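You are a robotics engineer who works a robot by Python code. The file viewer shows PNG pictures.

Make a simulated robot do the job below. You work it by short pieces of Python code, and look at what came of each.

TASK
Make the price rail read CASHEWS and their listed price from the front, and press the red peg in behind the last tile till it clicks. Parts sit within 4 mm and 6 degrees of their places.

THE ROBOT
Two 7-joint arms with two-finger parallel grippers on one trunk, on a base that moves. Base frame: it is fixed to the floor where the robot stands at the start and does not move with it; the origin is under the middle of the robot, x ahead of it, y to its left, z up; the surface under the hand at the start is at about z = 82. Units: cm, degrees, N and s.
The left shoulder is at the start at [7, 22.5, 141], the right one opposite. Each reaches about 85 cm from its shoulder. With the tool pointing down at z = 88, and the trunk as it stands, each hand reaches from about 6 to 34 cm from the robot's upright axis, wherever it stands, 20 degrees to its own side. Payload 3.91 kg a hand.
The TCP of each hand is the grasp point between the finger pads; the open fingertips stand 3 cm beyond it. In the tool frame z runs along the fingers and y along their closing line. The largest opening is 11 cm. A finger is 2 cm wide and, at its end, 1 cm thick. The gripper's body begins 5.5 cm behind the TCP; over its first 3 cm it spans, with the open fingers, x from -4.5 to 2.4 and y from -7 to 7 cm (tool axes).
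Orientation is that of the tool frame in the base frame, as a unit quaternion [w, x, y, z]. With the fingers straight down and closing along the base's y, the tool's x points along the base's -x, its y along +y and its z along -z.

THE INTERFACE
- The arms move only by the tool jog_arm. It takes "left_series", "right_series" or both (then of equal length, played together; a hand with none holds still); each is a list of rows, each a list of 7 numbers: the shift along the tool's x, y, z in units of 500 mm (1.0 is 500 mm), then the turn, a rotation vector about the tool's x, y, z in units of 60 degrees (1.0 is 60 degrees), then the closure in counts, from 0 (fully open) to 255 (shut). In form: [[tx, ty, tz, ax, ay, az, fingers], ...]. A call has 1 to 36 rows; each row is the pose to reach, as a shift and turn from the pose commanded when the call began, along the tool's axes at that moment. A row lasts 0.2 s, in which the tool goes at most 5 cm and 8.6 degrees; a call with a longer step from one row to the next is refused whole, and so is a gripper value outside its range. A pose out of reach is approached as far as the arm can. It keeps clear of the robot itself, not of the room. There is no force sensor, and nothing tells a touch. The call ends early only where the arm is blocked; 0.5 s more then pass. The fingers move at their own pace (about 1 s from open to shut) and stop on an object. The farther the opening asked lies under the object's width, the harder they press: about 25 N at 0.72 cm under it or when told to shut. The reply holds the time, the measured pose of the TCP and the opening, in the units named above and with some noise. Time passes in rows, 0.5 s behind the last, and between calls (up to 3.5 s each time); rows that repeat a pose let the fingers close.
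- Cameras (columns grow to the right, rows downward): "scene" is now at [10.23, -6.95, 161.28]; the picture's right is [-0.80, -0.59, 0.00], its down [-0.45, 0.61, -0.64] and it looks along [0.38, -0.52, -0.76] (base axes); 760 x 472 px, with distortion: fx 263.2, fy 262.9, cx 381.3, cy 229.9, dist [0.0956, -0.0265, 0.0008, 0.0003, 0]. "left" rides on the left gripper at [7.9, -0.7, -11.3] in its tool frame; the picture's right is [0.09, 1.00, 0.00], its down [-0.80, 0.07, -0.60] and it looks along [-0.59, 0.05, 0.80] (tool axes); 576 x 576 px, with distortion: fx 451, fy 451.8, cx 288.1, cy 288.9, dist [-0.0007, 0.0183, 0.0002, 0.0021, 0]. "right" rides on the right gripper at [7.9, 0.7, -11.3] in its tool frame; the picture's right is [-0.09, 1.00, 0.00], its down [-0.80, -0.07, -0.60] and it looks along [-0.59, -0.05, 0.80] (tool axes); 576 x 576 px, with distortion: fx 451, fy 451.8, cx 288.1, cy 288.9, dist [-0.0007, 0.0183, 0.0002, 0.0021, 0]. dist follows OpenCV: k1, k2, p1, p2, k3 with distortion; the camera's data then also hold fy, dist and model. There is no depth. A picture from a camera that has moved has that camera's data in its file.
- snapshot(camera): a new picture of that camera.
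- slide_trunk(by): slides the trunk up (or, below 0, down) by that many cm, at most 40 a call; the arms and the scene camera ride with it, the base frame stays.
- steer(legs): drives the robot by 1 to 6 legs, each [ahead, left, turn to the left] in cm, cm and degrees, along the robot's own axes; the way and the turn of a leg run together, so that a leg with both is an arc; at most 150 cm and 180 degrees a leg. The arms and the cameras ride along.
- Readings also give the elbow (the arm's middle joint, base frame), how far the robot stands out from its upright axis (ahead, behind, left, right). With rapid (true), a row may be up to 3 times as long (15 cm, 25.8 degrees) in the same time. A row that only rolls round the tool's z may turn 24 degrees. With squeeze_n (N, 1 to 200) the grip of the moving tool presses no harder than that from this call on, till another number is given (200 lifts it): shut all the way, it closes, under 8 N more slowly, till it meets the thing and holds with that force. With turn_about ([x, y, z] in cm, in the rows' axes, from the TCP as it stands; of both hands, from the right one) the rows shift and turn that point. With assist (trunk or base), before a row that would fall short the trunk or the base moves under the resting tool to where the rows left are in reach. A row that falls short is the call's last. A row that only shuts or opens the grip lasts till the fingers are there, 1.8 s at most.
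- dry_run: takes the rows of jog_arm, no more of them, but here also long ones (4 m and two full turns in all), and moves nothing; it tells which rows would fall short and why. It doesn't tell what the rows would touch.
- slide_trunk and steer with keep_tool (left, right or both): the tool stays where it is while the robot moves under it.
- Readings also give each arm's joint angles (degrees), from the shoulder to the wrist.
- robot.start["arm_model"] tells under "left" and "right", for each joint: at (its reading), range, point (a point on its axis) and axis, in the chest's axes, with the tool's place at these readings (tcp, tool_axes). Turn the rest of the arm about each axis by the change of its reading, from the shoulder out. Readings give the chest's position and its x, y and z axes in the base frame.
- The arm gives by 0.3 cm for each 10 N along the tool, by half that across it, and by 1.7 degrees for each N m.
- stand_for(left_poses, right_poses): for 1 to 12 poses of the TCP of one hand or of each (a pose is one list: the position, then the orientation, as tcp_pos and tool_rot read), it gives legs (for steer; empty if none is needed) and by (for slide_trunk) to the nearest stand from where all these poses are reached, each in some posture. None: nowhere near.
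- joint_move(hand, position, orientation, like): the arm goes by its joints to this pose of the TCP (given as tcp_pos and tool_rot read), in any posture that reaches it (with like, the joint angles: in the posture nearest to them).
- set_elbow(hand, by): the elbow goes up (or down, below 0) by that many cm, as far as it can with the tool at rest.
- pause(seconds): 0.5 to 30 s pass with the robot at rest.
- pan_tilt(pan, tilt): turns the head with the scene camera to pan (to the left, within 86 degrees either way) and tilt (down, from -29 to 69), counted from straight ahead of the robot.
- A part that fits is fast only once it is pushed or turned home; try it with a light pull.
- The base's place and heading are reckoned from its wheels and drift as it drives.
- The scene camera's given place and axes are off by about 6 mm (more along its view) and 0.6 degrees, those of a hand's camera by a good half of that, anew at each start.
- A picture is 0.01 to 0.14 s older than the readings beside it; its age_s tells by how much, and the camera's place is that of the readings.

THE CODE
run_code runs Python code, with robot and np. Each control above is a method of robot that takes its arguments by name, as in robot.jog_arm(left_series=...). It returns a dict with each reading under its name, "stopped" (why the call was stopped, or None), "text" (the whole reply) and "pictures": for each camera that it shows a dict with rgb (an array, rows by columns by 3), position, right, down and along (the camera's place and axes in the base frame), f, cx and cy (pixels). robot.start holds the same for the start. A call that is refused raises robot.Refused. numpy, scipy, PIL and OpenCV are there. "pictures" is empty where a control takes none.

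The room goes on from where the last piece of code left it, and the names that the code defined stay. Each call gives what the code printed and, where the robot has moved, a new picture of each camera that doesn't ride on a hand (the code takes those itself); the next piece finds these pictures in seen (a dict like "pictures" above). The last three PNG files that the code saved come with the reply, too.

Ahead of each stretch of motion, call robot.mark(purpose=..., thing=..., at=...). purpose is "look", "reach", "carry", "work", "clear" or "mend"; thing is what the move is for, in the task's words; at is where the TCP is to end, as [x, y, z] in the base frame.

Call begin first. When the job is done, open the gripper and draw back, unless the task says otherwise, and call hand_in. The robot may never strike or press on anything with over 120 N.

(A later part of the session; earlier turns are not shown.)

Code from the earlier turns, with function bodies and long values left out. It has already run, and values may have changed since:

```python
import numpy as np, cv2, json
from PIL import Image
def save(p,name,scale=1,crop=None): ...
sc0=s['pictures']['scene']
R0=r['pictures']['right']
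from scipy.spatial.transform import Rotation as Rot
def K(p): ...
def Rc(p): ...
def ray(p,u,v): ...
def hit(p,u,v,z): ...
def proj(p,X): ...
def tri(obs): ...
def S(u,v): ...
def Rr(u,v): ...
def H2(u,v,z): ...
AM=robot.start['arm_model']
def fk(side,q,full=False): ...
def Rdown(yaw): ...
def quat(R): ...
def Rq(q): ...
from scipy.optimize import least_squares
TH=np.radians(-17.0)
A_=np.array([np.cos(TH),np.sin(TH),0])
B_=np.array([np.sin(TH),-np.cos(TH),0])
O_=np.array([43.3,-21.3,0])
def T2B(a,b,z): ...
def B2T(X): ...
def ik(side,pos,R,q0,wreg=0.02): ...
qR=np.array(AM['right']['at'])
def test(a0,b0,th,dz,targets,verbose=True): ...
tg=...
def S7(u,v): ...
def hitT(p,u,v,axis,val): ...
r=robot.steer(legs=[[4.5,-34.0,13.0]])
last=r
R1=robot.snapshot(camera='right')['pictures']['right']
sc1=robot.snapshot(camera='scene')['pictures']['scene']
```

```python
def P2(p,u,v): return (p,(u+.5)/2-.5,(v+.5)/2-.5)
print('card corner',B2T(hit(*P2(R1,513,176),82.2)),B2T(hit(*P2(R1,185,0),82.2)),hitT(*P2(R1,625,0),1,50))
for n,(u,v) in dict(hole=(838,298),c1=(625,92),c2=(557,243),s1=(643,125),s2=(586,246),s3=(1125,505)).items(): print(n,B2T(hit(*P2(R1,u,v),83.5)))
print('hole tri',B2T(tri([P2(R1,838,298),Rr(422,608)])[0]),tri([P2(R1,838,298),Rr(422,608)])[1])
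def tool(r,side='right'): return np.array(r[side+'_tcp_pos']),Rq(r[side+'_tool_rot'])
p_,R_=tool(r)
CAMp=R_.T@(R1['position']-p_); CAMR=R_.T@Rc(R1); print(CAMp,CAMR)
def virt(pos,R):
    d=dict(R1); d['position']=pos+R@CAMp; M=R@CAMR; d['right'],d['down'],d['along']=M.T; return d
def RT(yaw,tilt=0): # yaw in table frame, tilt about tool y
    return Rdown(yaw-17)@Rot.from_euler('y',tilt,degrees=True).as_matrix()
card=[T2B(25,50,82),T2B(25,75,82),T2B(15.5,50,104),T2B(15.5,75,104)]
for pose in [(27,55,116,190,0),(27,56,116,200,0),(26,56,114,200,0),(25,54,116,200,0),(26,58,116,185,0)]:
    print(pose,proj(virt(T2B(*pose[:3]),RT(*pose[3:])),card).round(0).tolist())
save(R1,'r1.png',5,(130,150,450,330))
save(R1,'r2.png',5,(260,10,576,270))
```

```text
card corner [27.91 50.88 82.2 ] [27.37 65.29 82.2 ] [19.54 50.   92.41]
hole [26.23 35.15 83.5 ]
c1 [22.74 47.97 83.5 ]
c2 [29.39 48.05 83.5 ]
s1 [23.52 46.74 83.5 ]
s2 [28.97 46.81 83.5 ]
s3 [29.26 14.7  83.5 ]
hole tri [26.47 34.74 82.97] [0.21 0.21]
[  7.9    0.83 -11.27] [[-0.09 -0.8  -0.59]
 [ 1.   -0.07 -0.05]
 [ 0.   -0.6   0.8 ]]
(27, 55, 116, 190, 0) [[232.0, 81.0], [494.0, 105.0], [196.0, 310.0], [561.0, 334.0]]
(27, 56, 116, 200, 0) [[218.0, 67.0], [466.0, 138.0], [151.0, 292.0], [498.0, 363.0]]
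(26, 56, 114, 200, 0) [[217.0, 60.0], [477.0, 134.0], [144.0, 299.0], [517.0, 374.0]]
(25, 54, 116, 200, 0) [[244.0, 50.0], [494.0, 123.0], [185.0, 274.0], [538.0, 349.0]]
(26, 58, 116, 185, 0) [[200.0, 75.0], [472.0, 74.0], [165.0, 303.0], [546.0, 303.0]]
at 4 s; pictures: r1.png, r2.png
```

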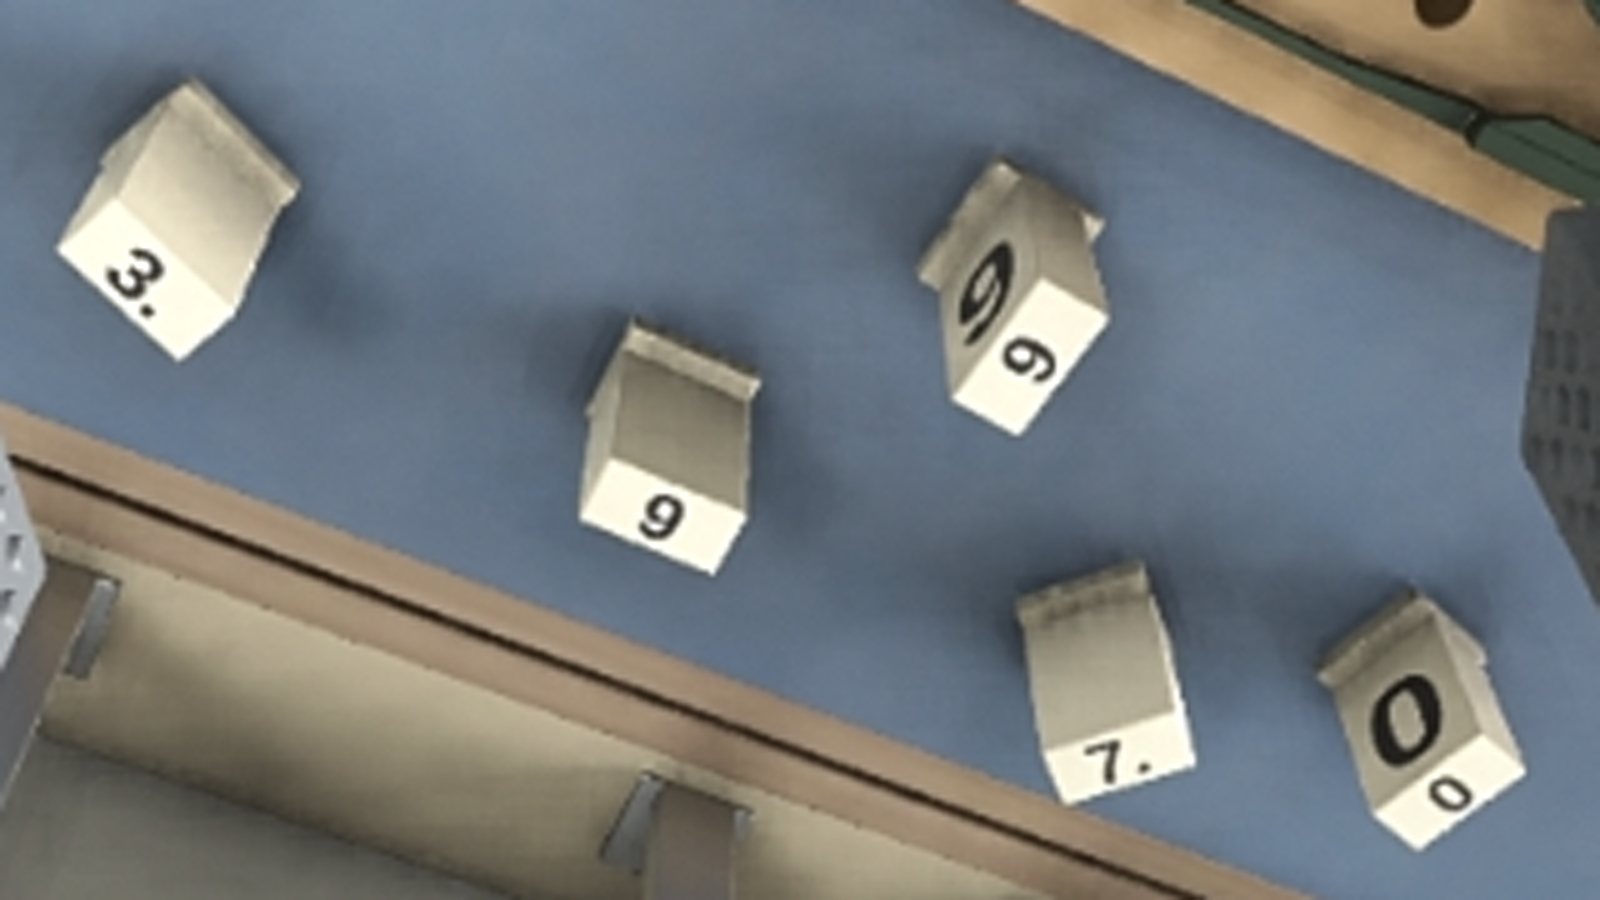

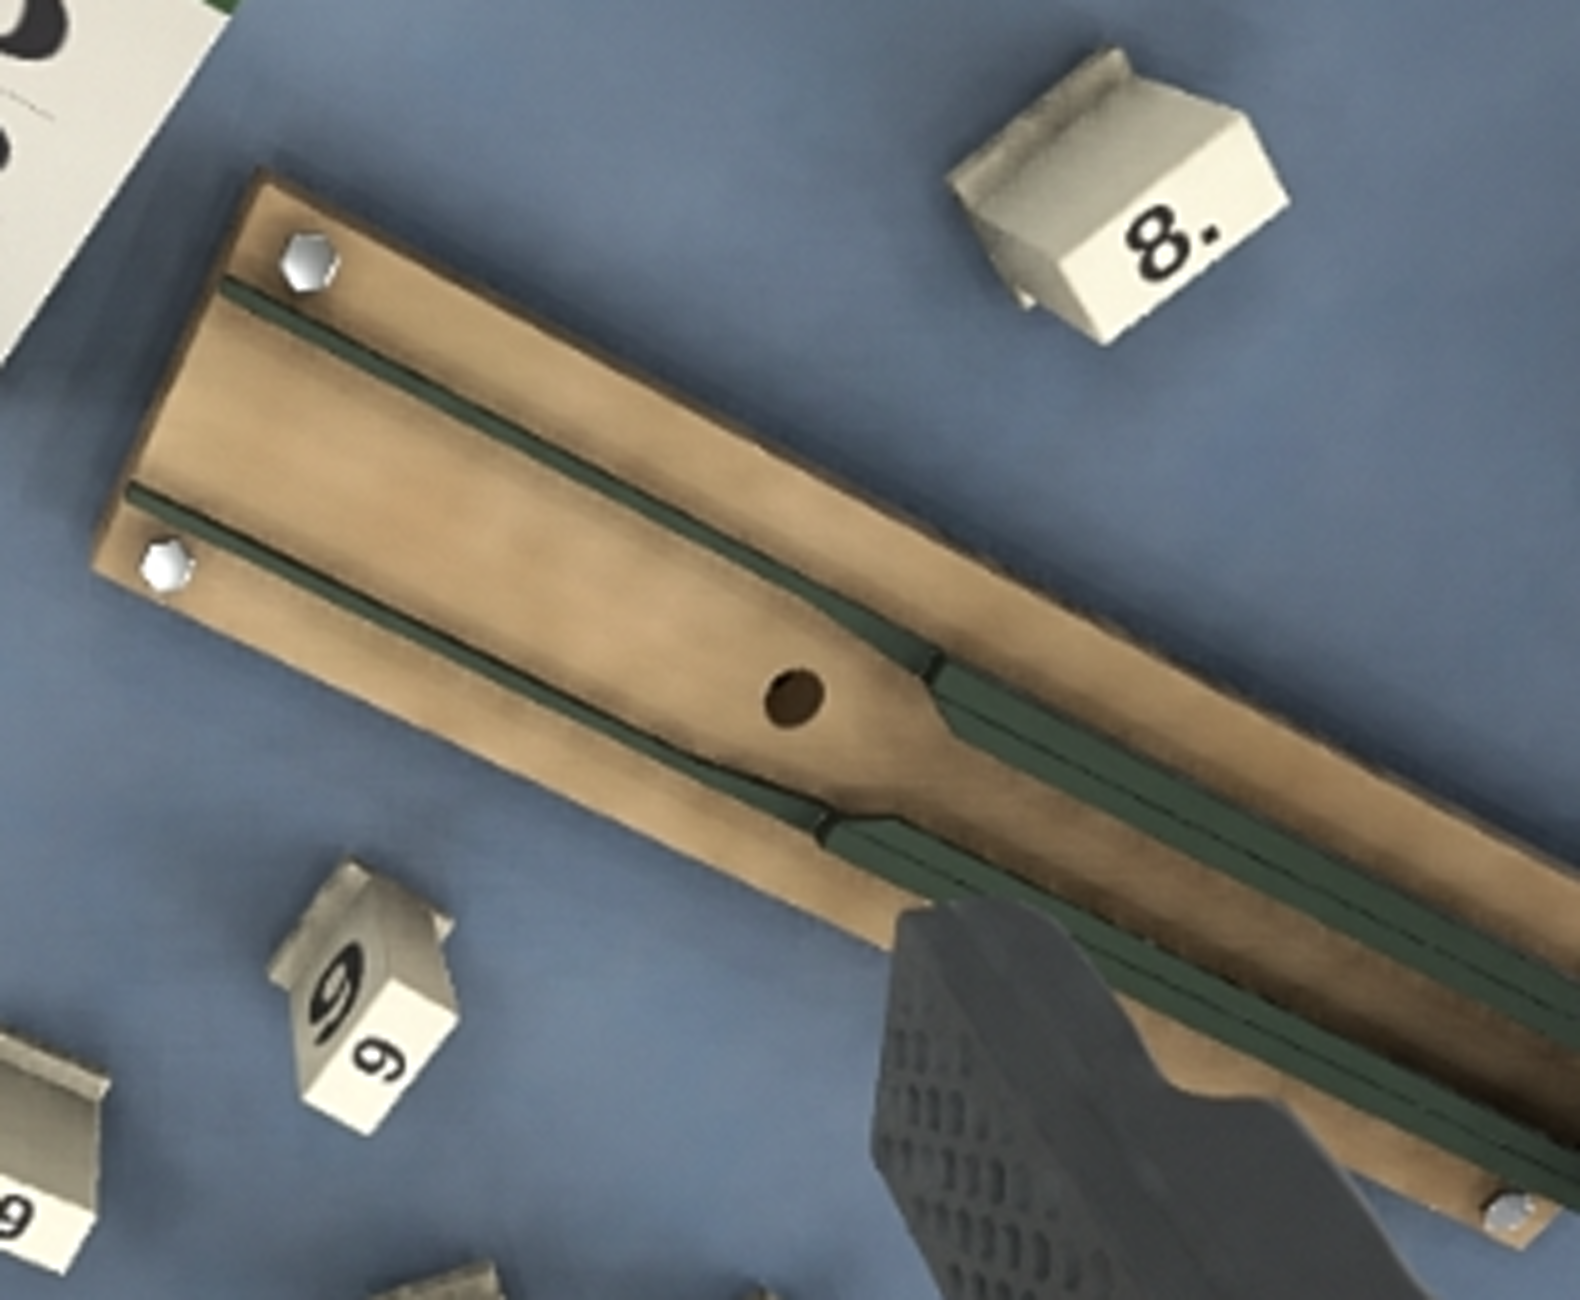

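```python
from scipy.interpolate import PchipInterpolator
CMD={}
def sync(r,sides=('left','right')):
    for s in sides: CMD[s]=tool(r,s)
sync(last)
GRIP={'left':0,'right':0}
def w2c(w): return float(np.clip(255*(1-w/11.0),0,255))
def yawT(R): 
    x=-R[:,0]; return (np.degrees(np.arctan2(x[1],x[0]))+17)
def path(side,wps,vmax=4.0,wmax=8.0,n=None,ease=True):
    """wps: list of (pos, rotvec_deg from current commanded pose in tool axes, grip or None). smooth spline"""
    p0,R0_=CMD[side]; g=GRIP[side]
    Y=[np.r_[0,0,0,0,0,0,g]]
    for pos,rv,gg in wps:
        if gg is not None: g=gg
        Y.append(np.r_[np.array(pos)-p0,rv,g])
    Y=np.array(Y,float)
    d=np.diff(Y,axis=0); L=np.maximum(np.maximum(np.linalg.norm(d[:,:3],axis=1)/vmax,np.linalg.norm(d[:,3:6],axis=1)/wmax),0.05)
    s=np.r_[0,np.cumsum(L)]; f=PchipInterpolator(s,Y)
    ss=np.linspace(0,s[-1],600); Z=f(ss); dz=np.diff(Z,axis=0)
    c=np.r_[0,np.cumsum(np.maximum(np.linalg.norm(dz[:,:3],axis=1)/vmax,np.linalg.norm(dz[:,3:6],axis=1)/wmax)+1e-9)]
    N=n or max(2,int(np.ceil(c[-1]))+(2 if ease else 0))
    w=np.ones(N)
    if ease and N>=4: w[0]=0.35;w[1]=0.75;w[-1]=0.3;w[-2]=0.7
    t=np.cumsum(w)/w.sum()*c[-1]
    Z=f(np.interp(t,c,ss)); Z[-1]=Y[-1]
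    rows=[[*(R0_.T@z[:3]/50),*(z[3:6]/60),float(np.clip(z[6],0,255))] for z in Z]
    return [[float(x) for x in r_] for r_ in rows]
def rvto(side,R,turn=None):
    """rotvec (deg, tool axes) from commanded pose to R; turn: wanted sign/size of yaw change (deg, about world z)"""
    rv=np.degrees(Rot.from_matrix(CMD[side][1].T@R).as_rotvec())
    if turn is not None:
        a=np.linalg.norm(rv)
        if a>1e-6:
            alt=rv*(a-360)/a
            if abs(-alt[2]-turn)<abs(-rv[2]-turn): rv=alt
    return rv
def endpose(side,row):
    p0,R0_=CMD[side]; return p0+R0_@np.array(row[:3])*50, R0_@Rot.from_rotvec(np.radians(np.array(row[3:6])*60)).as_matrix()
def run(right=None,left=None,**kw):
    global last
    a={}
    if right is not None:a['right_series']=right
    if left is not None:a['left_series']=left
    r=robot.jog_arm(**a,**kw); last=r
    for s,rows in (('right',right),('left',left)):
        if rows is None: continue
        CMD[s]=endpose(s,rows[-1]); GRIP[s]=rows[-1][6]
        p,R=tool(r,s)
        print(s,'T',B2T(p),'yaw %.2f'%yawT(R),'err',B2T(p)-B2T(CMD[s][0]),np.degrees(Rot.from_matrix(CMD[s][1].T@R).as_rotvec()),'w',r[s+'_width'],'q',r[s+'_joint angles'],'elbow',B2T(r[s+'_elbow']))
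    print('t',r['t'],'stopped',r['stopped'],'base',r['robot x, y, heading'],'chest',r['chest position'])
    if r['stopped']: print(r['text'])
    return r
def snap(cam='right'):
    s=robot.snapshot(camera=cam); return s['pictures'][cam]
tp=T2B(26,59,116)
rowsR=path('right',[(tp,rvto('right',RT(187),157),0)])
rowsL=path('left',[(T2B(-14,-8,105.5),np.zeros(3),0)],n=len(rowsR))
print(len(rowsR))
print(robot.dry_run(right_series=rowsR,left_series=rowsL)['text'])
```

```text
22
left hand would fall short: row 12, 13, 14, 15, 16, 17, 18, 19, 20, 21, 22 (row 12: the arm would meet the robot's body; short by 0.5 cm and 0.0 degrees; another posture of the arm reaches the last pose; with assist the robot looks for a place from which the rows are in reach)
at 4 s; pictures: scene
```

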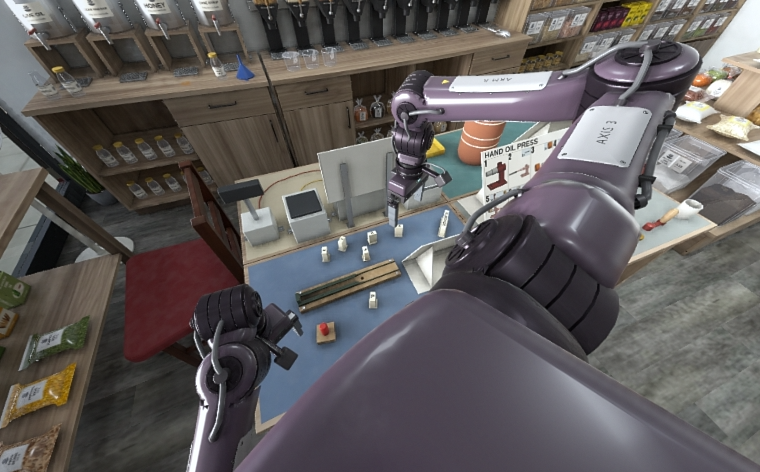

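```python
for tgt in [(-8,-10,105.5),(-4,-10,105.5),(-2,-8,107),(0,-6,108),(-6,-14,105.5),(-4,-12,110)]:
    rowsL=path('left',[(T2B(*tgt),np.zeros(3),0)],n=len(rowsR))
    print(tgt,T2B(*tgt),robot.dry_run(right_series=rowsR,left_series=rowsL)['text'])
```

```text
(-8, -10, 105.5) [ 38.57  -9.4  105.5 ] left hand would fall short: row 11, 12, 13, 14, 15, 16, 17, 18, 19, 20, 21, 22 (row 11: the arm would meet the robot's body; short by 0.7 cm and 0.0 degrees; another posture of the arm reaches the last pose; with assist the robot looks for a place from which the rows are in reach)
(-4, -10, 105.5) [ 42.4  -10.57 105.5 ] left hand would fall short: row 9, 12, 13, 14, 15, 16, 17, 18, 19, 20, 21, 22 (row 9: the arm would meet the robot's body; short by 0.7 cm and 0.0 degrees; another posture of the arm reaches the last pose; with assist the robot looks for a place from which the rows are in reach)
(-2, -8, 107) [ 43.73 -13.06 107.  ] left hand would fall short: row 8, 9, 10, 11, 12, 13, 14, 15, 16, 17, 18, 19, 20, 21, 22 (row 8: joint 6 at its end (1 is at the shoulder); short by 0.6 cm and 0.0 degrees; another posture of the arm reaches the last pose; with assist the robot looks for a place from which the rows are in reach)
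(0, -6, 108) [ 45.05 -15.56 108.  ] left hand would fall short: row 8, 9, 10, 11, 12, 13, 14, 15, 16, 17, 18, 19, 20, 21, 22 (row 8: joint 6 at its end (1 is at the shoulder); short by 0.8 cm and 0.0 degrees; another posture of the arm reaches the last pose; with assist the robot looks for a place from which the rows are in reach)
(-6, -14, 105.5) [ 41.66  -6.16 105.5 ] left hand would fall short: row 9, 10, 11, 12, 13, 14, 15, 16, 17, 18, 19, 20, 21, 22 (row 9: the arm would meet the robot's body; short by 0.7 cm and 0.0 degrees; another posture of the arm reaches the last pose; with assist the robot looks for a place from which the rows are in reach)
(-4, -12, 110) [ 42.98  -8.65 110.  ] left hand would fall short: row 5, 6, 7, 8, 9, 10, 11, 12, 13, 14, 15, 16, 17, 18, 19, 20, 21, 22 (row 5: joint 6 at its end (1 is at the shoulder); short by 1.0 cm and 0.0 degrees; another posture of the arm reaches the last pose; with assist the robot looks for a place from which the rows are in reach)
at 4 s; pictures: scene
```

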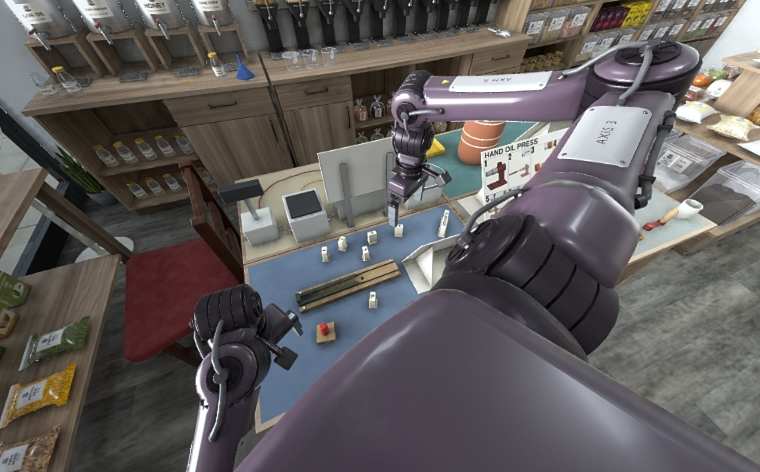

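```python
def chest(r): return np.array(r['chest position']),np.array(r['chest axes']).T
def fkw(side,q,r=None):
    c,Rch=chest(r or last); p,R=fk(side,q); return c+Rch@p,Rch@R
qL=np.array(last['left_joint angles']); print(fkw('left',qL)[0],last['left_tcp_pos'])
c,Rch=chest(last); print(Rch)
print(fkw('right',last['right_joint angles'])[0],last['right_tcp_pos'])
```

```text
[ 45.57 -31.98 105.52] [45.95, -32.24, 105.45]
[[ 0.97 -0.22  0.  ]
 [ 0.22  0.97 -0.  ]
 [-0.    0.    1.  ]]
[ 52.91 -75.36 113.94] [53.23, -75.63, 113.77]
at 4 s; pictures: none, as the robot has not moved
```

```python
for qt in ([5,5,-10,92,15,-95,34],[0,8,-5,95,15,-90,34],[10,2,-10,95,17,-100,34]):
    wps=[]
    for t in (0.33,0.66,1):
        p,R=fkw('left',qL+(np.array(qt)-qL)*t); wps.append((p,rvto('left',R),0))
    rowsL=path('left',wps,n=len(rowsR))
    print(qt,B2T(p),R[:,2],robot.dry_run(right_series=rowsR,left_series=rowsL)['text'])
```

```text
[5, 5, -10, 92, 15, -95, 34] [  0.74 -20.74  94.39] [ 0.02  0.08 -1.  ] every row is in reach
[0, 8, -5, 95, 15, -90, 34] [ -3.24 -25.05  93.42] [ 0.06  0.15 -0.99] every row is in reach
[10, 2, -10, 95, 17, -100, 34] [  4.65 -19.71  99.99] [ 0.09  0.02 -1.  ] every row is in reach
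at 4 s; pictures: scene
```

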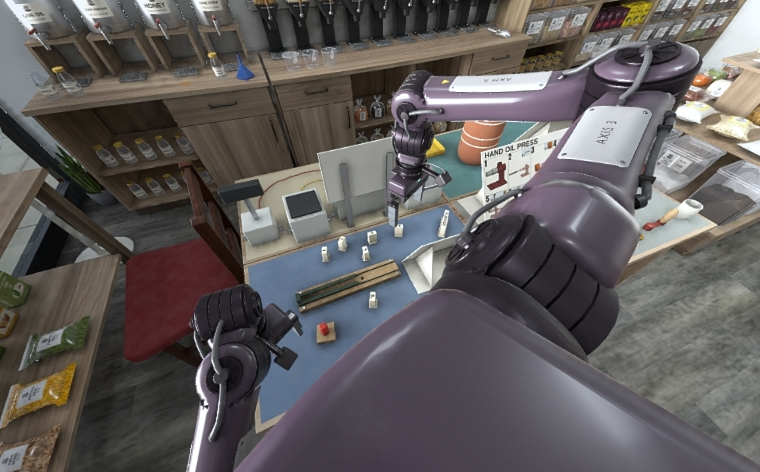

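```python
print('chair back',B2T(tri([(sc0,210,192),(sc1,197,220)])[0]))
qt=[10,2,-12,95,17,-100,34]; wps=[]
for t in (0.33,0.66,1):
    p,R=fkw('left',qL+(np.array(qt)-qL)*t); wps.append((p,rvto('left',R),0))
rowsL=path('left',wps,n=len(rowsR))
d=robot.dry_run(right_series=rowsR,left_series=rowsL)['text']; print(d)
if d.startswith('every'):
    robot.mark(purpose="look",thing="price list",at=tp.tolist())
    r=run(right=rowsR,left=rowsL)
    R2=snap(); save(R2,'r.png',2); R2r=r
```

```text
chair back [ 67.47 -10.19  90.23]
every row is in reach
right T [ 25.81  58.97 116.  ] yaw 186.90 err [-0.19 -0.03  0.  ] [ 0.1  -0.12  0.1 ] w 11.01 q [3.4, 127.7, -43.3, 102.2, -44.8, 29.4, -58.7] elbow [  0.18  59.49 158.28]
left T [  5.03 -18.47  99.95] yaw 68.58 err [-0.07  0.06  0.03] [-0.19  0.04  0.34] w 11.0 q [10.1, 3.4, -14.2, 95.4, 25.3, -100.6, 27.8] elbow [-29.32  -5.28 111.97]
t 9.1 stopped None base [8.38, -33.77, 12.7] chest [8.95, -34.07, 141.03]
at 9 s; pictures: scene, r.png
```

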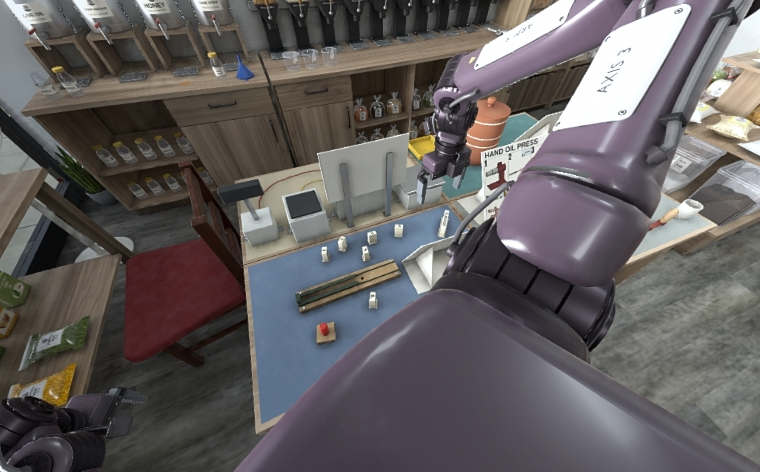

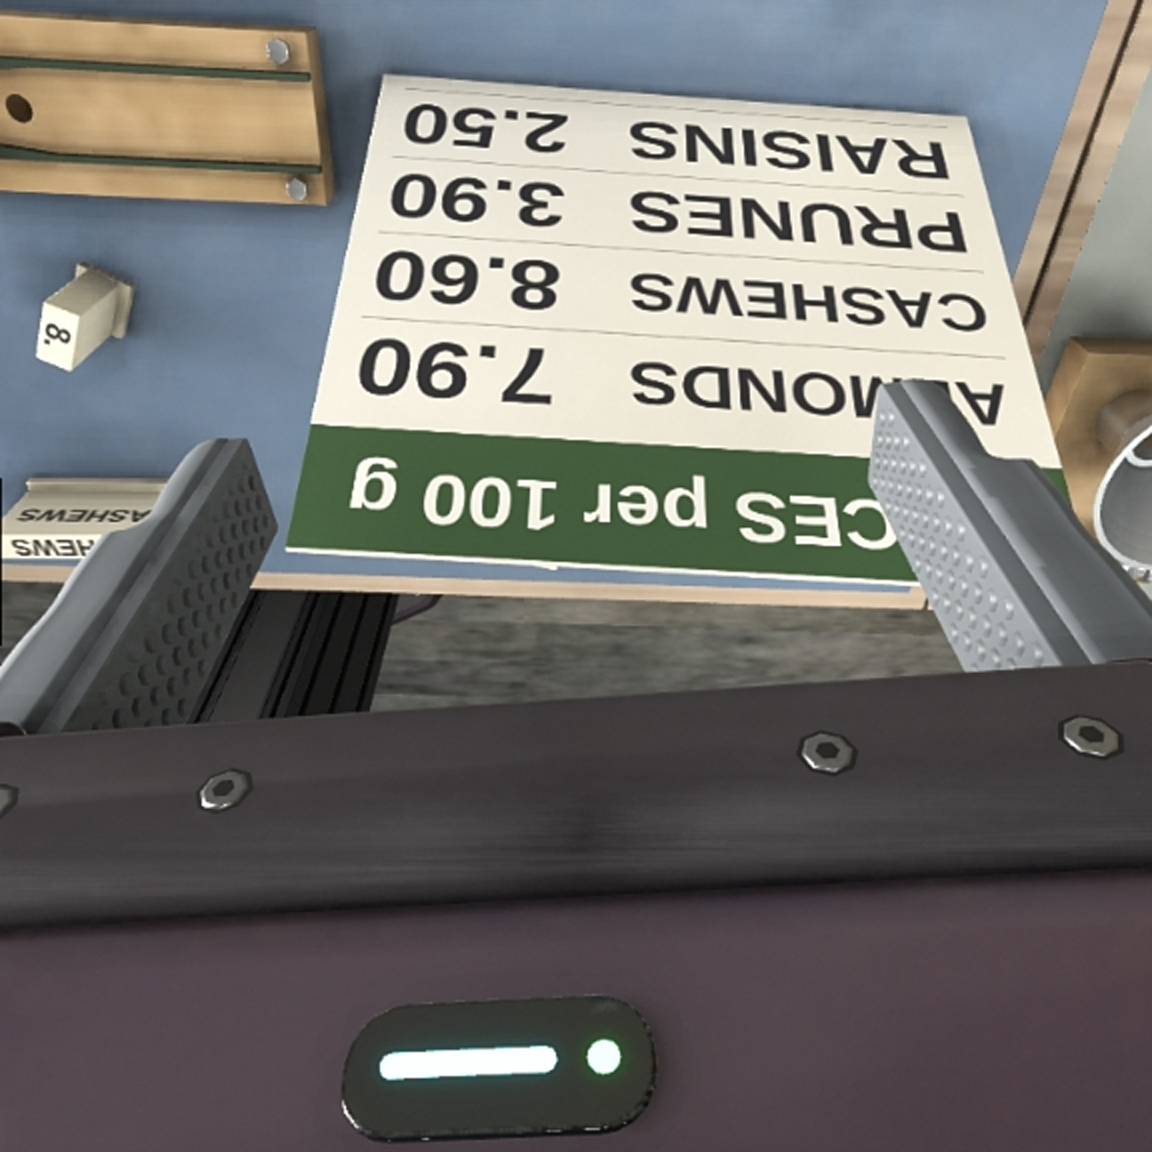

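```python
Image.fromarray(cv2.resize(R2['rgb'][:320][::-1,::-1].copy(),None,fx=2,fy=2,interpolation=cv2.INTER_CUBIC)).save('card.png')
save(R2,'r1.png',6,(0,0,200,200))
for n,o in dict(hole=[(R1,838,298),(R2,18,108)],s1=[(R1,643,125),(R2,296,188)],s2=[(R1,586,246),(R2,278,50)],cardc=[(R1,513,176),(R2,383,75)],green=[(R1,613,27),(R2,311,423)]).items():
    X,res=tri([P2(*k) for k in o]); print(n,B2T(X),res)
print('card top',hitT(*P2(R2,287,548),1,50.7), B2T(hit(*P2(R2,383,75),82.2)),B2T(hit(*P2(R2,965,116),82.2)))
sc2=seen['scene']; save(sc2,'sc.png',6,(280,205,460,355))
```

```text
hole [26.07 35.46 84.74] [0.2 0.2]
s1 [23.39 46.77 85.1 ] [0.2 0.2]
s2 [28.64 46.84 85.07] [0.19 0.19]
cardc [27.68 50.74 83.57] [0.2 0.2]
green [ 19.83  50.45 100.36] [0.12 0.12]
card top [ 18.56  50.7  105.67] [27.57 50.29 82.2 ] [26.73 76.31 82.2 ]
at 9 s; pictures: card.png, r1.png, sc.png
```

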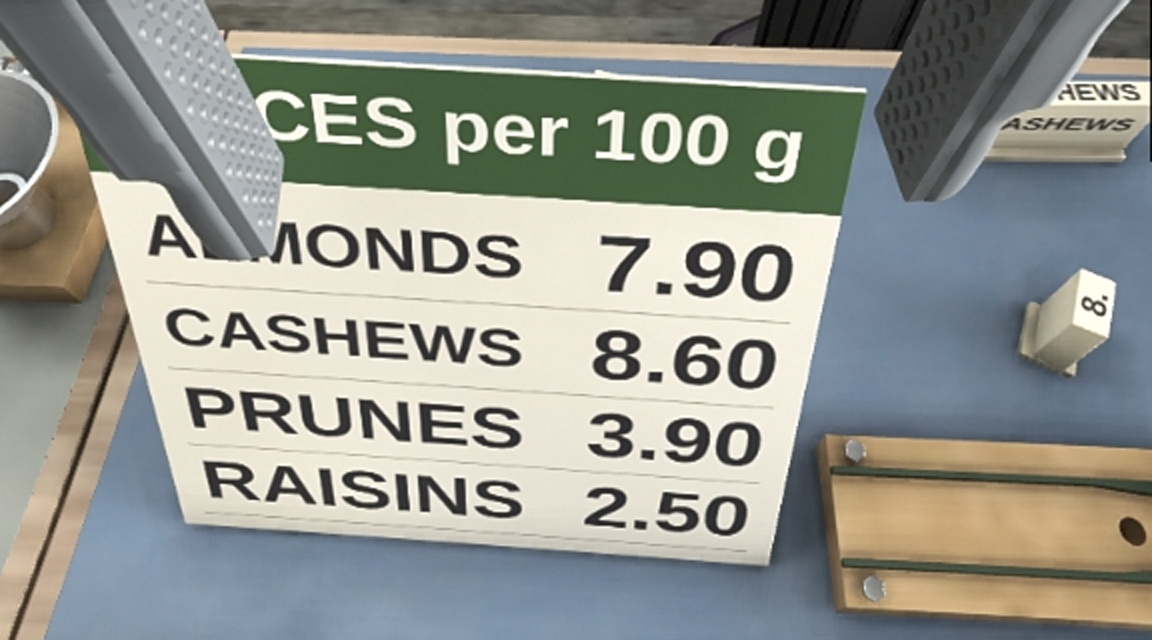

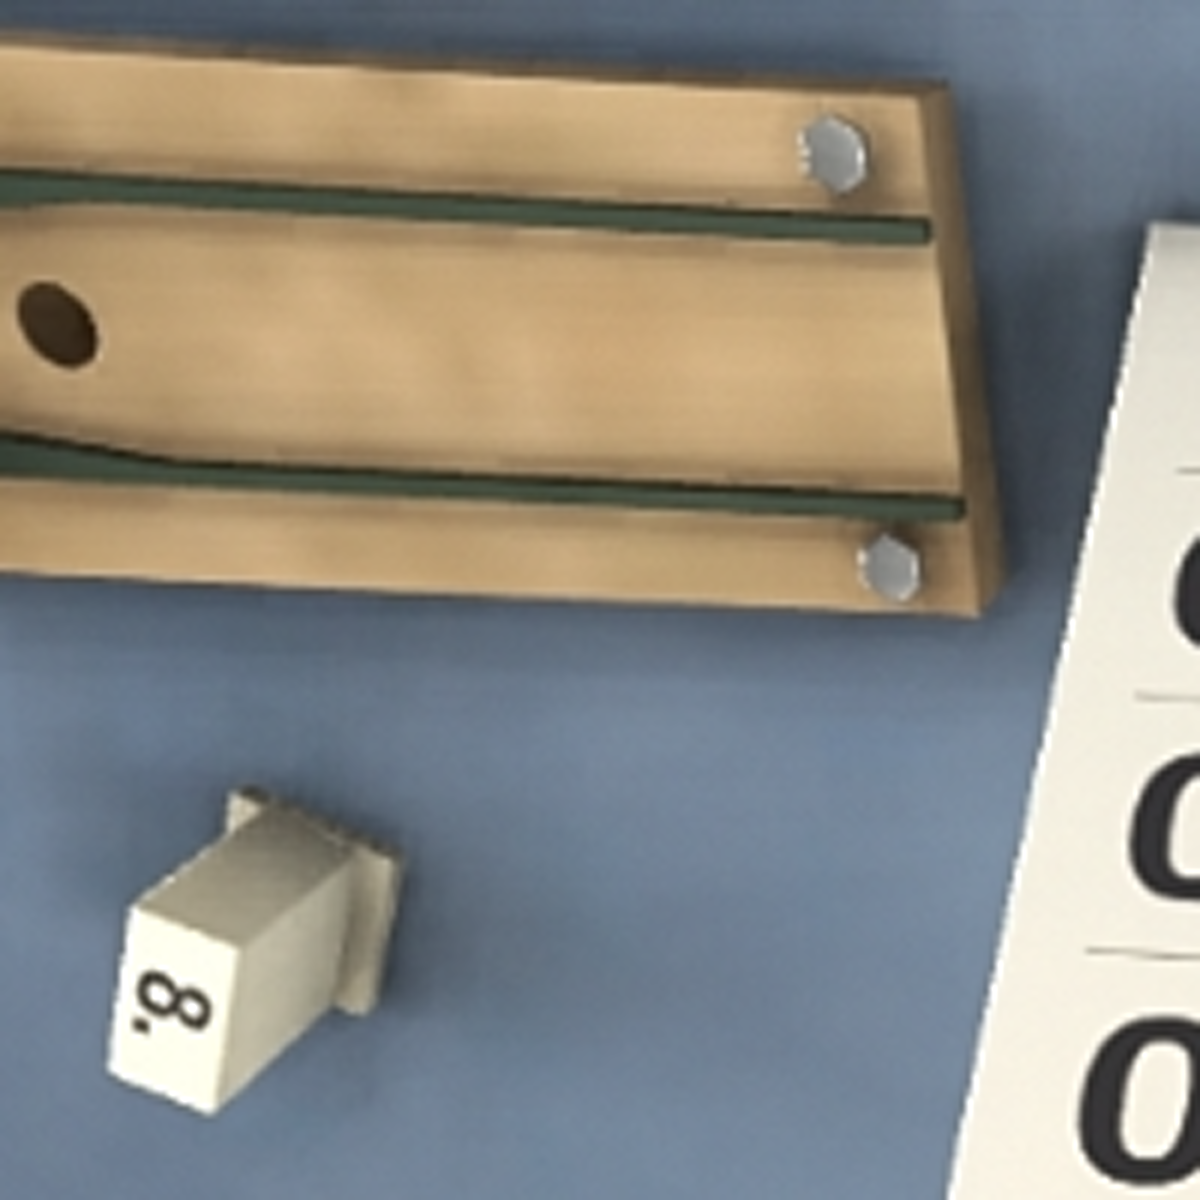

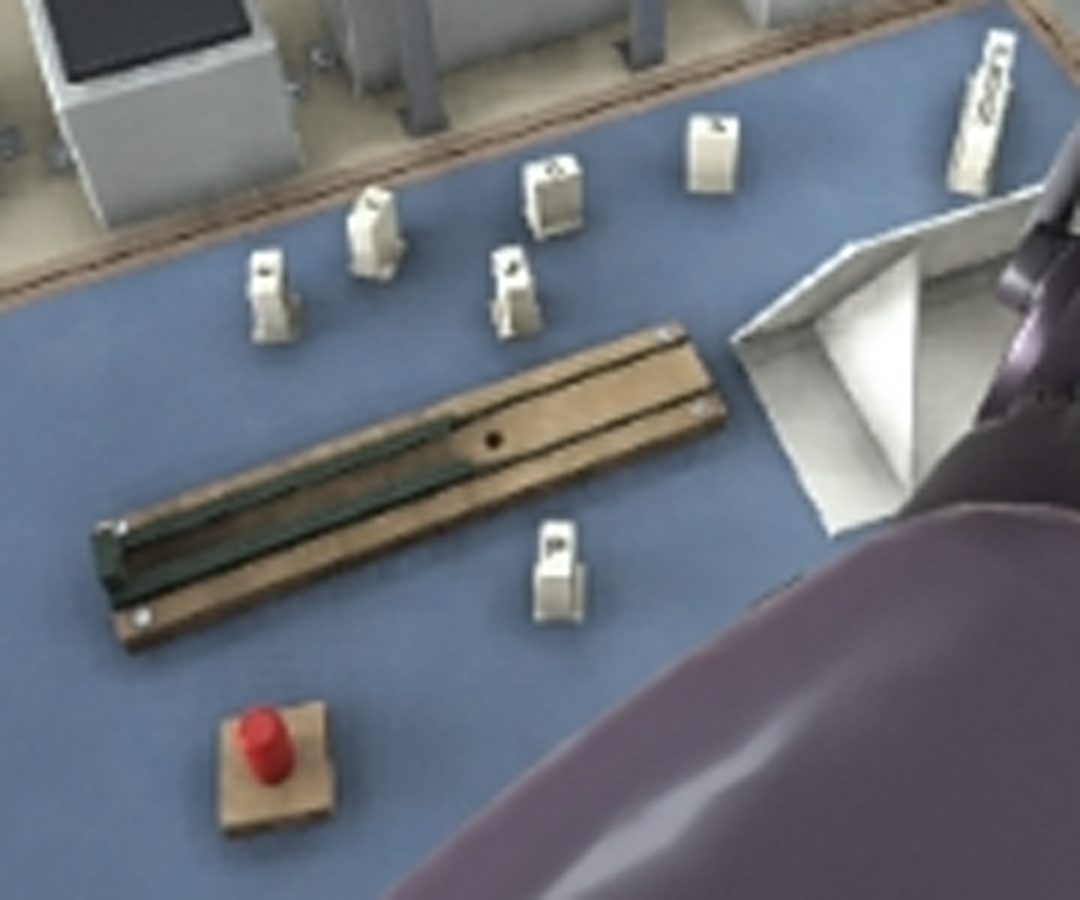

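```python
cs=np.array([H2(u,v,87.0) for u,v in [(392,243),(628,281),(622,320),(391,280)]]); cT=B2T(cs); print(cT,cT.mean(0))
d=(cT[1]+cT[2]-cT[0]-cT[3]); print('long axis yaw',np.degrees(np.arctan2(-d[1],d[0])))
tp=T2B(5.0,33.3,107)
rv=rvto('right',RT(92),-95)
rowsR=path('right',[(T2B(16,45,114.5),rv*0.55,w2c(7.5)),(tp,rv,w2c(5))])
d=robot.dry_run(right_series=rowsR)['text']; print(len(rowsR),d)
if d.startswith('every'):
    robot.mark(purpose="reach",thing="CASHEWS tile",at=T2B(5.0,33.3,87).tolist())
    r=run(right=rowsR)
    r=robot.slide_trunk(by=-10); last=r; print(r['text'])
    R3=snap(); save(R3,'r.png',2); R3r=r
    print(B2T(r['right_tcp_pos']),B2T(r['right_elbow']))
```

```text
[[ 4.63 37.64 87.  ]
 [ 4.15 27.78 87.  ]
 [ 5.84 27.63 87.  ]
 [ 6.15 37.54 87.  ]] [ 5.19 32.65 87.  ]
long axis yaw 92.28339718894755
14 right hand would fall short: row 13, 14 (row 13: joint 4, 5 at its end (1 is at the shoulder); short by 0.9 cm and 2.0 degrees; the last pose is in reach with the trunk moved by -30.0 cm; with assist the robot looks for a place from which the rows are in reach)
at 9 s; pictures: scene
```

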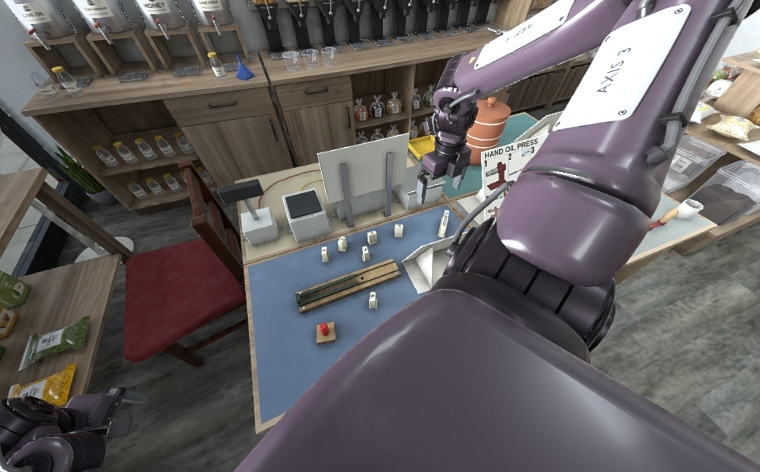

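```python
def dry(seq,side='right'):
    """seq: (a,b,z,yaw) with yaw continuous; long rows"""
    y0=yawT(CMD[side][1]); y0=y0+360*round((YAW-y0)/360)
    rows=[]
    for a,b,z,yaw in seq:
        rv=rvto(side,RT(yaw),yaw-y0)
        rows.append([float(x) for x in (*(CMD[side][1].T@(T2B(a,b,z)-CMD[side][0])/50),*(rv/60),GRIP[side])])
    return robot.dry_run(**{side+'_series':rows})['text']
YAW=187
tp=T2B(5.0,33.3,97)
rowsR=path('right',[(T2B(18,45,113),rv*0.5,w2c(8)),(T2B(9,36,103),rv*0.9,w2c(5.5)),(tp,rv,w2c(5))])
print(len(rowsR),robot.dry_run(right_series=rowsR)['text'])
print(dry([(18,45,113,140),(9,36,103,100),(5,33.3,97,92),(5,33.3,87,92),(5,33.3,95,92),(15,36,96,180),(26,40,94,270),(26,40,89,270),(26,20,89,270),(26,20,96,270),(17,35,95,163),(17,35,87,163)]))
print(dry([(34,39,98,172),(34,39,87,172),(26,37,94,90),(26,30,89,90),(40,26,95,160),(40,26,87,160)]))
```

```text
15 every row is in reach
every row is in reach
every row is in reach
at 9 s; pictures: scene
```

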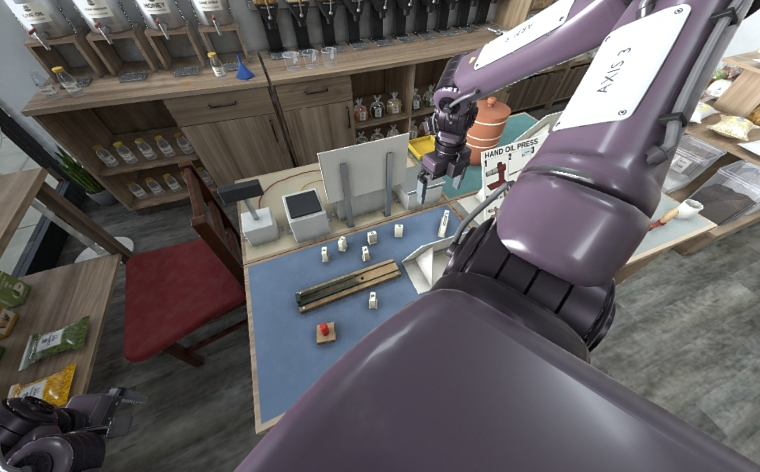

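```python
robot.mark(purpose="reach",thing="CASHEWS tile",at=T2B(5.0,33.3,87).tolist())
r=run(right=rowsR); YAW=92
R3=snap(); save(R3,'r.png',2); R3r=r
```

```text
right T [ 4.79 33.32 97.14] yaw 91.89 err [-0.21  0.02  0.14] [-0.   -0.    0.11] w 5.09 q [-2.5, 70.4, -34.6, 129.4, -73.0, -38.6, 67.1] elbow [  2.42  61.7  129.83]
t 13.2 stopped None base [8.38, -33.77, 12.7] chest [8.96, -33.87, 141.02]
at 13 s; pictures: scene, r.png
```

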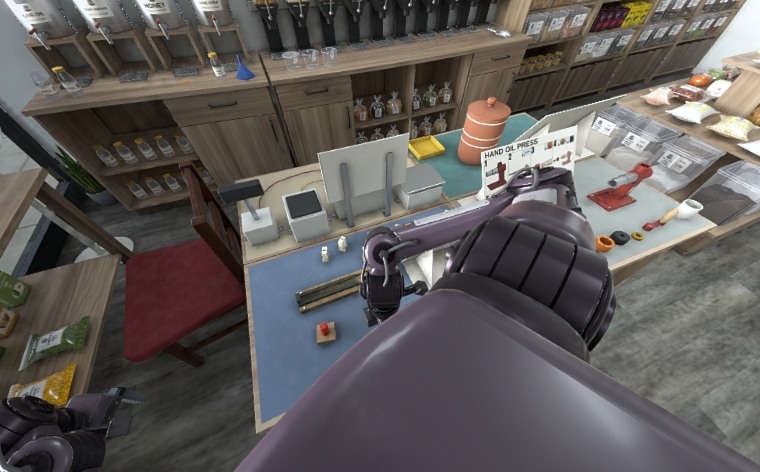

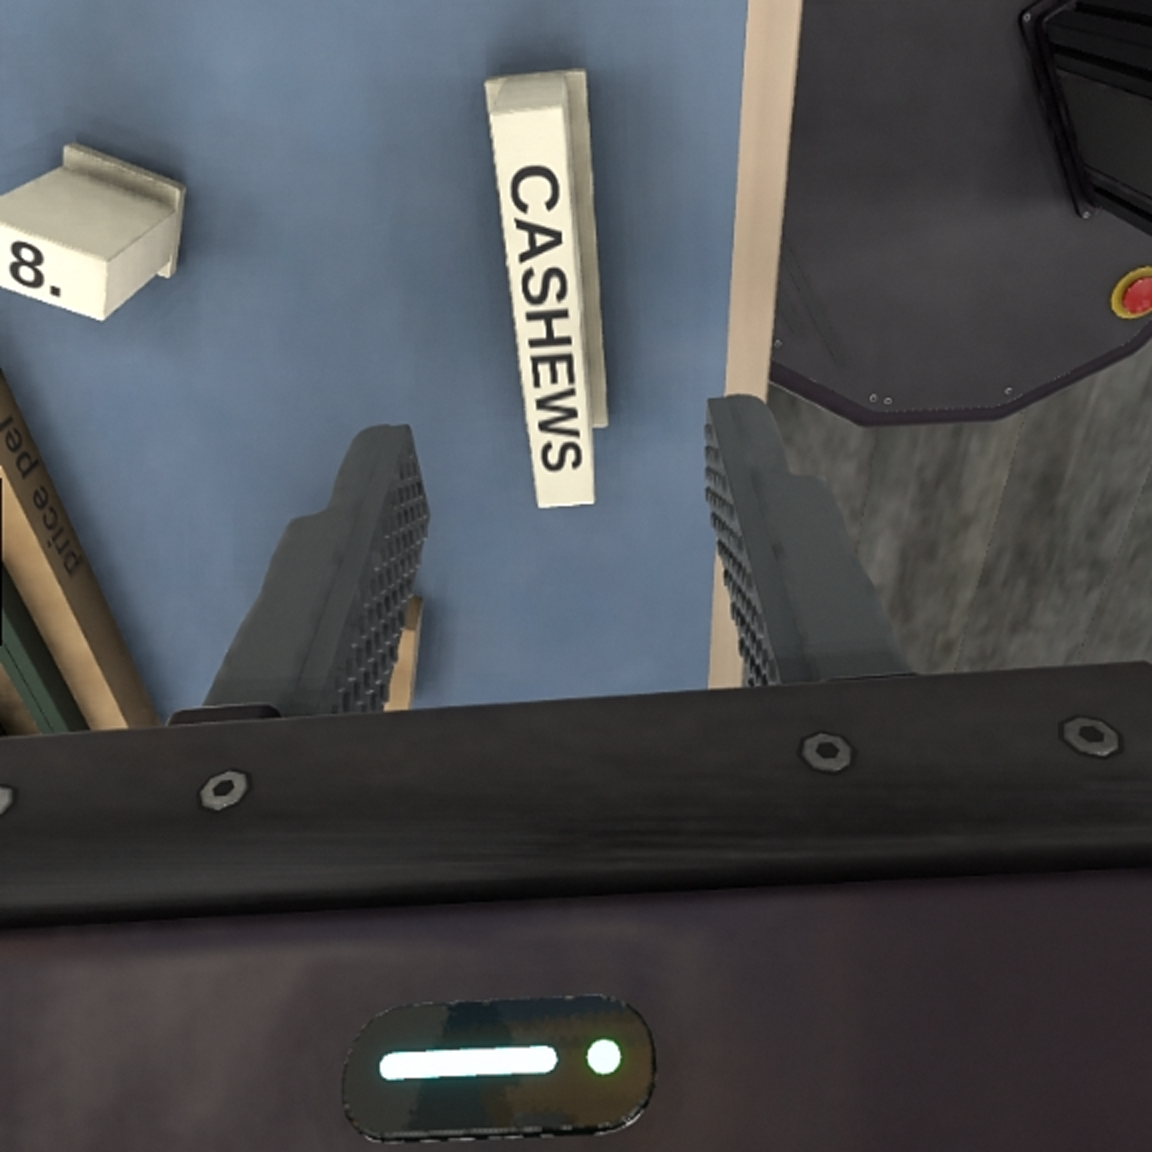

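```python
from scipy.ndimage import map_coordinates, gaussian_filter
def cr(u,v,s,o): return np.array([o[0]+(u+.5)/s-.5,o[1]+(v+.5)/s-.5])
def edge_pts(p,P,Q,half=2.0,lo=.15,hi=.85,sign=0,chan=None):
    g=p['rgb'].astype(float); g=g.mean(2) if chan is None else g@np.array(chan,float)
    g=gaussian_filter(g,0.5)
    P=np.array(P,float);Q=np.array(Q,float);L=np.linalg.norm(Q-P);t=(Q-P)/L;n=np.array([-t[1],t[0]])
    out=[];s=np.arange(-half-.5,half+.51,.1)
    for f in np.linspace(lo,hi,max(6,int(L*(hi-lo)))):
        X=P+f*L*t+s[:,None]*n
        v=map_coordinates(g,[X[:,1],X[:,0]],order=1,mode='nearest'); dv=v[10:]-v[:-10]
        dv=np.abs(dv) if sign==0 else dv*sign
        w=np.clip(dv-0.6*dv.max(),0,None)
        if w.sum()<=0: continue
        out.append(P+f*L*t+n*(w@s[5:-5])/w.sum())
    return np.array(out)
def fitline(pts):
    for _ in range(3):
        c=pts.mean(0);u,s,vt=np.linalg.svd(pts-c);n=vt[1];e=np.abs((pts-c)@n)
        pts=pts[e<=max(0.3,2.5*np.median(e))]
    return np.r_[n,-n@c]
def quad(p,C,half=2.0):
    C=np.array(C,float)
    for it in range(2):
        Ls=[fitline(edge_pts(p,C[i],C[(i+1)%4],half)) for i in range(4)]
        N=[]
        for i in range(4):
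            x=np.cross(Ls[i-1],Ls[i]);N.append(x[:2]/x[2])
        C=np.array(N);half=1.5
    return C
def Q(p,pts,s,o):
    C0=np.array([cr(u,v,s,o) for u,v in pts]);C=quad(p,C0);print(np.abs(C-C0).max().round(2),end=' ');return C
VIEWS={'R0':(R0,robot.start),'R1':(R1,None),'R2':(R2,R2r),'R3':(R3,R3r)}
OBS=[]
def add(view,name,uv): OBS.append((view,name,np.array(uv,float)))
def addq(view,name,C):
    for k,c in zip(('bl','br','fr','fl'),C): add(view,name+k,c)
addq('R1','8',Q(R1,[(1059,260),(1241,111),(1291,200),(1104,345)],5,(260,10)))
addq('R2','8',Q(R2,[(242,948),(215,1113),(109,1068),(133,905)],6,(0,0)))
addq('R0','8',Q(R0,[(95,355),(172,250),(239,291),(164,394)],5,(180,190)))
addq('R0','C',Q(R0,[(96,218),(806,345),(786,453),(89,331)],6,(180,85)))
addq('R3','C',Q(R3,[(562,106),(594,503),(538,507),(493,113)],2,(0,0)))
add('R1','hole',cr(794,698,5,(260,10)));add('R2','hole',cr(57,325,6,(0,0)));add('R0','hole',cr(156,572,5,(180,190)))
add('R1','s1',cr(309,262,5,(260,10)));add('R2','s1',cr(889,567,6,(0,0)))
add('R1','s2',cr(166,566,5,(260,10)));add('R2','s2',cr(833,153,6,(0,0)))
save(R3,'r1.png',8,(0,60,110,180)); save(R3,'r2.png',6,(160,20,400,270)); save(R2,'r3.png',8,(0,220,150,300))
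```

```text
0.65 0.69 0.45 0.48 1.97
at 13 s; pictures: r1.png, r2.png, r3.png
```

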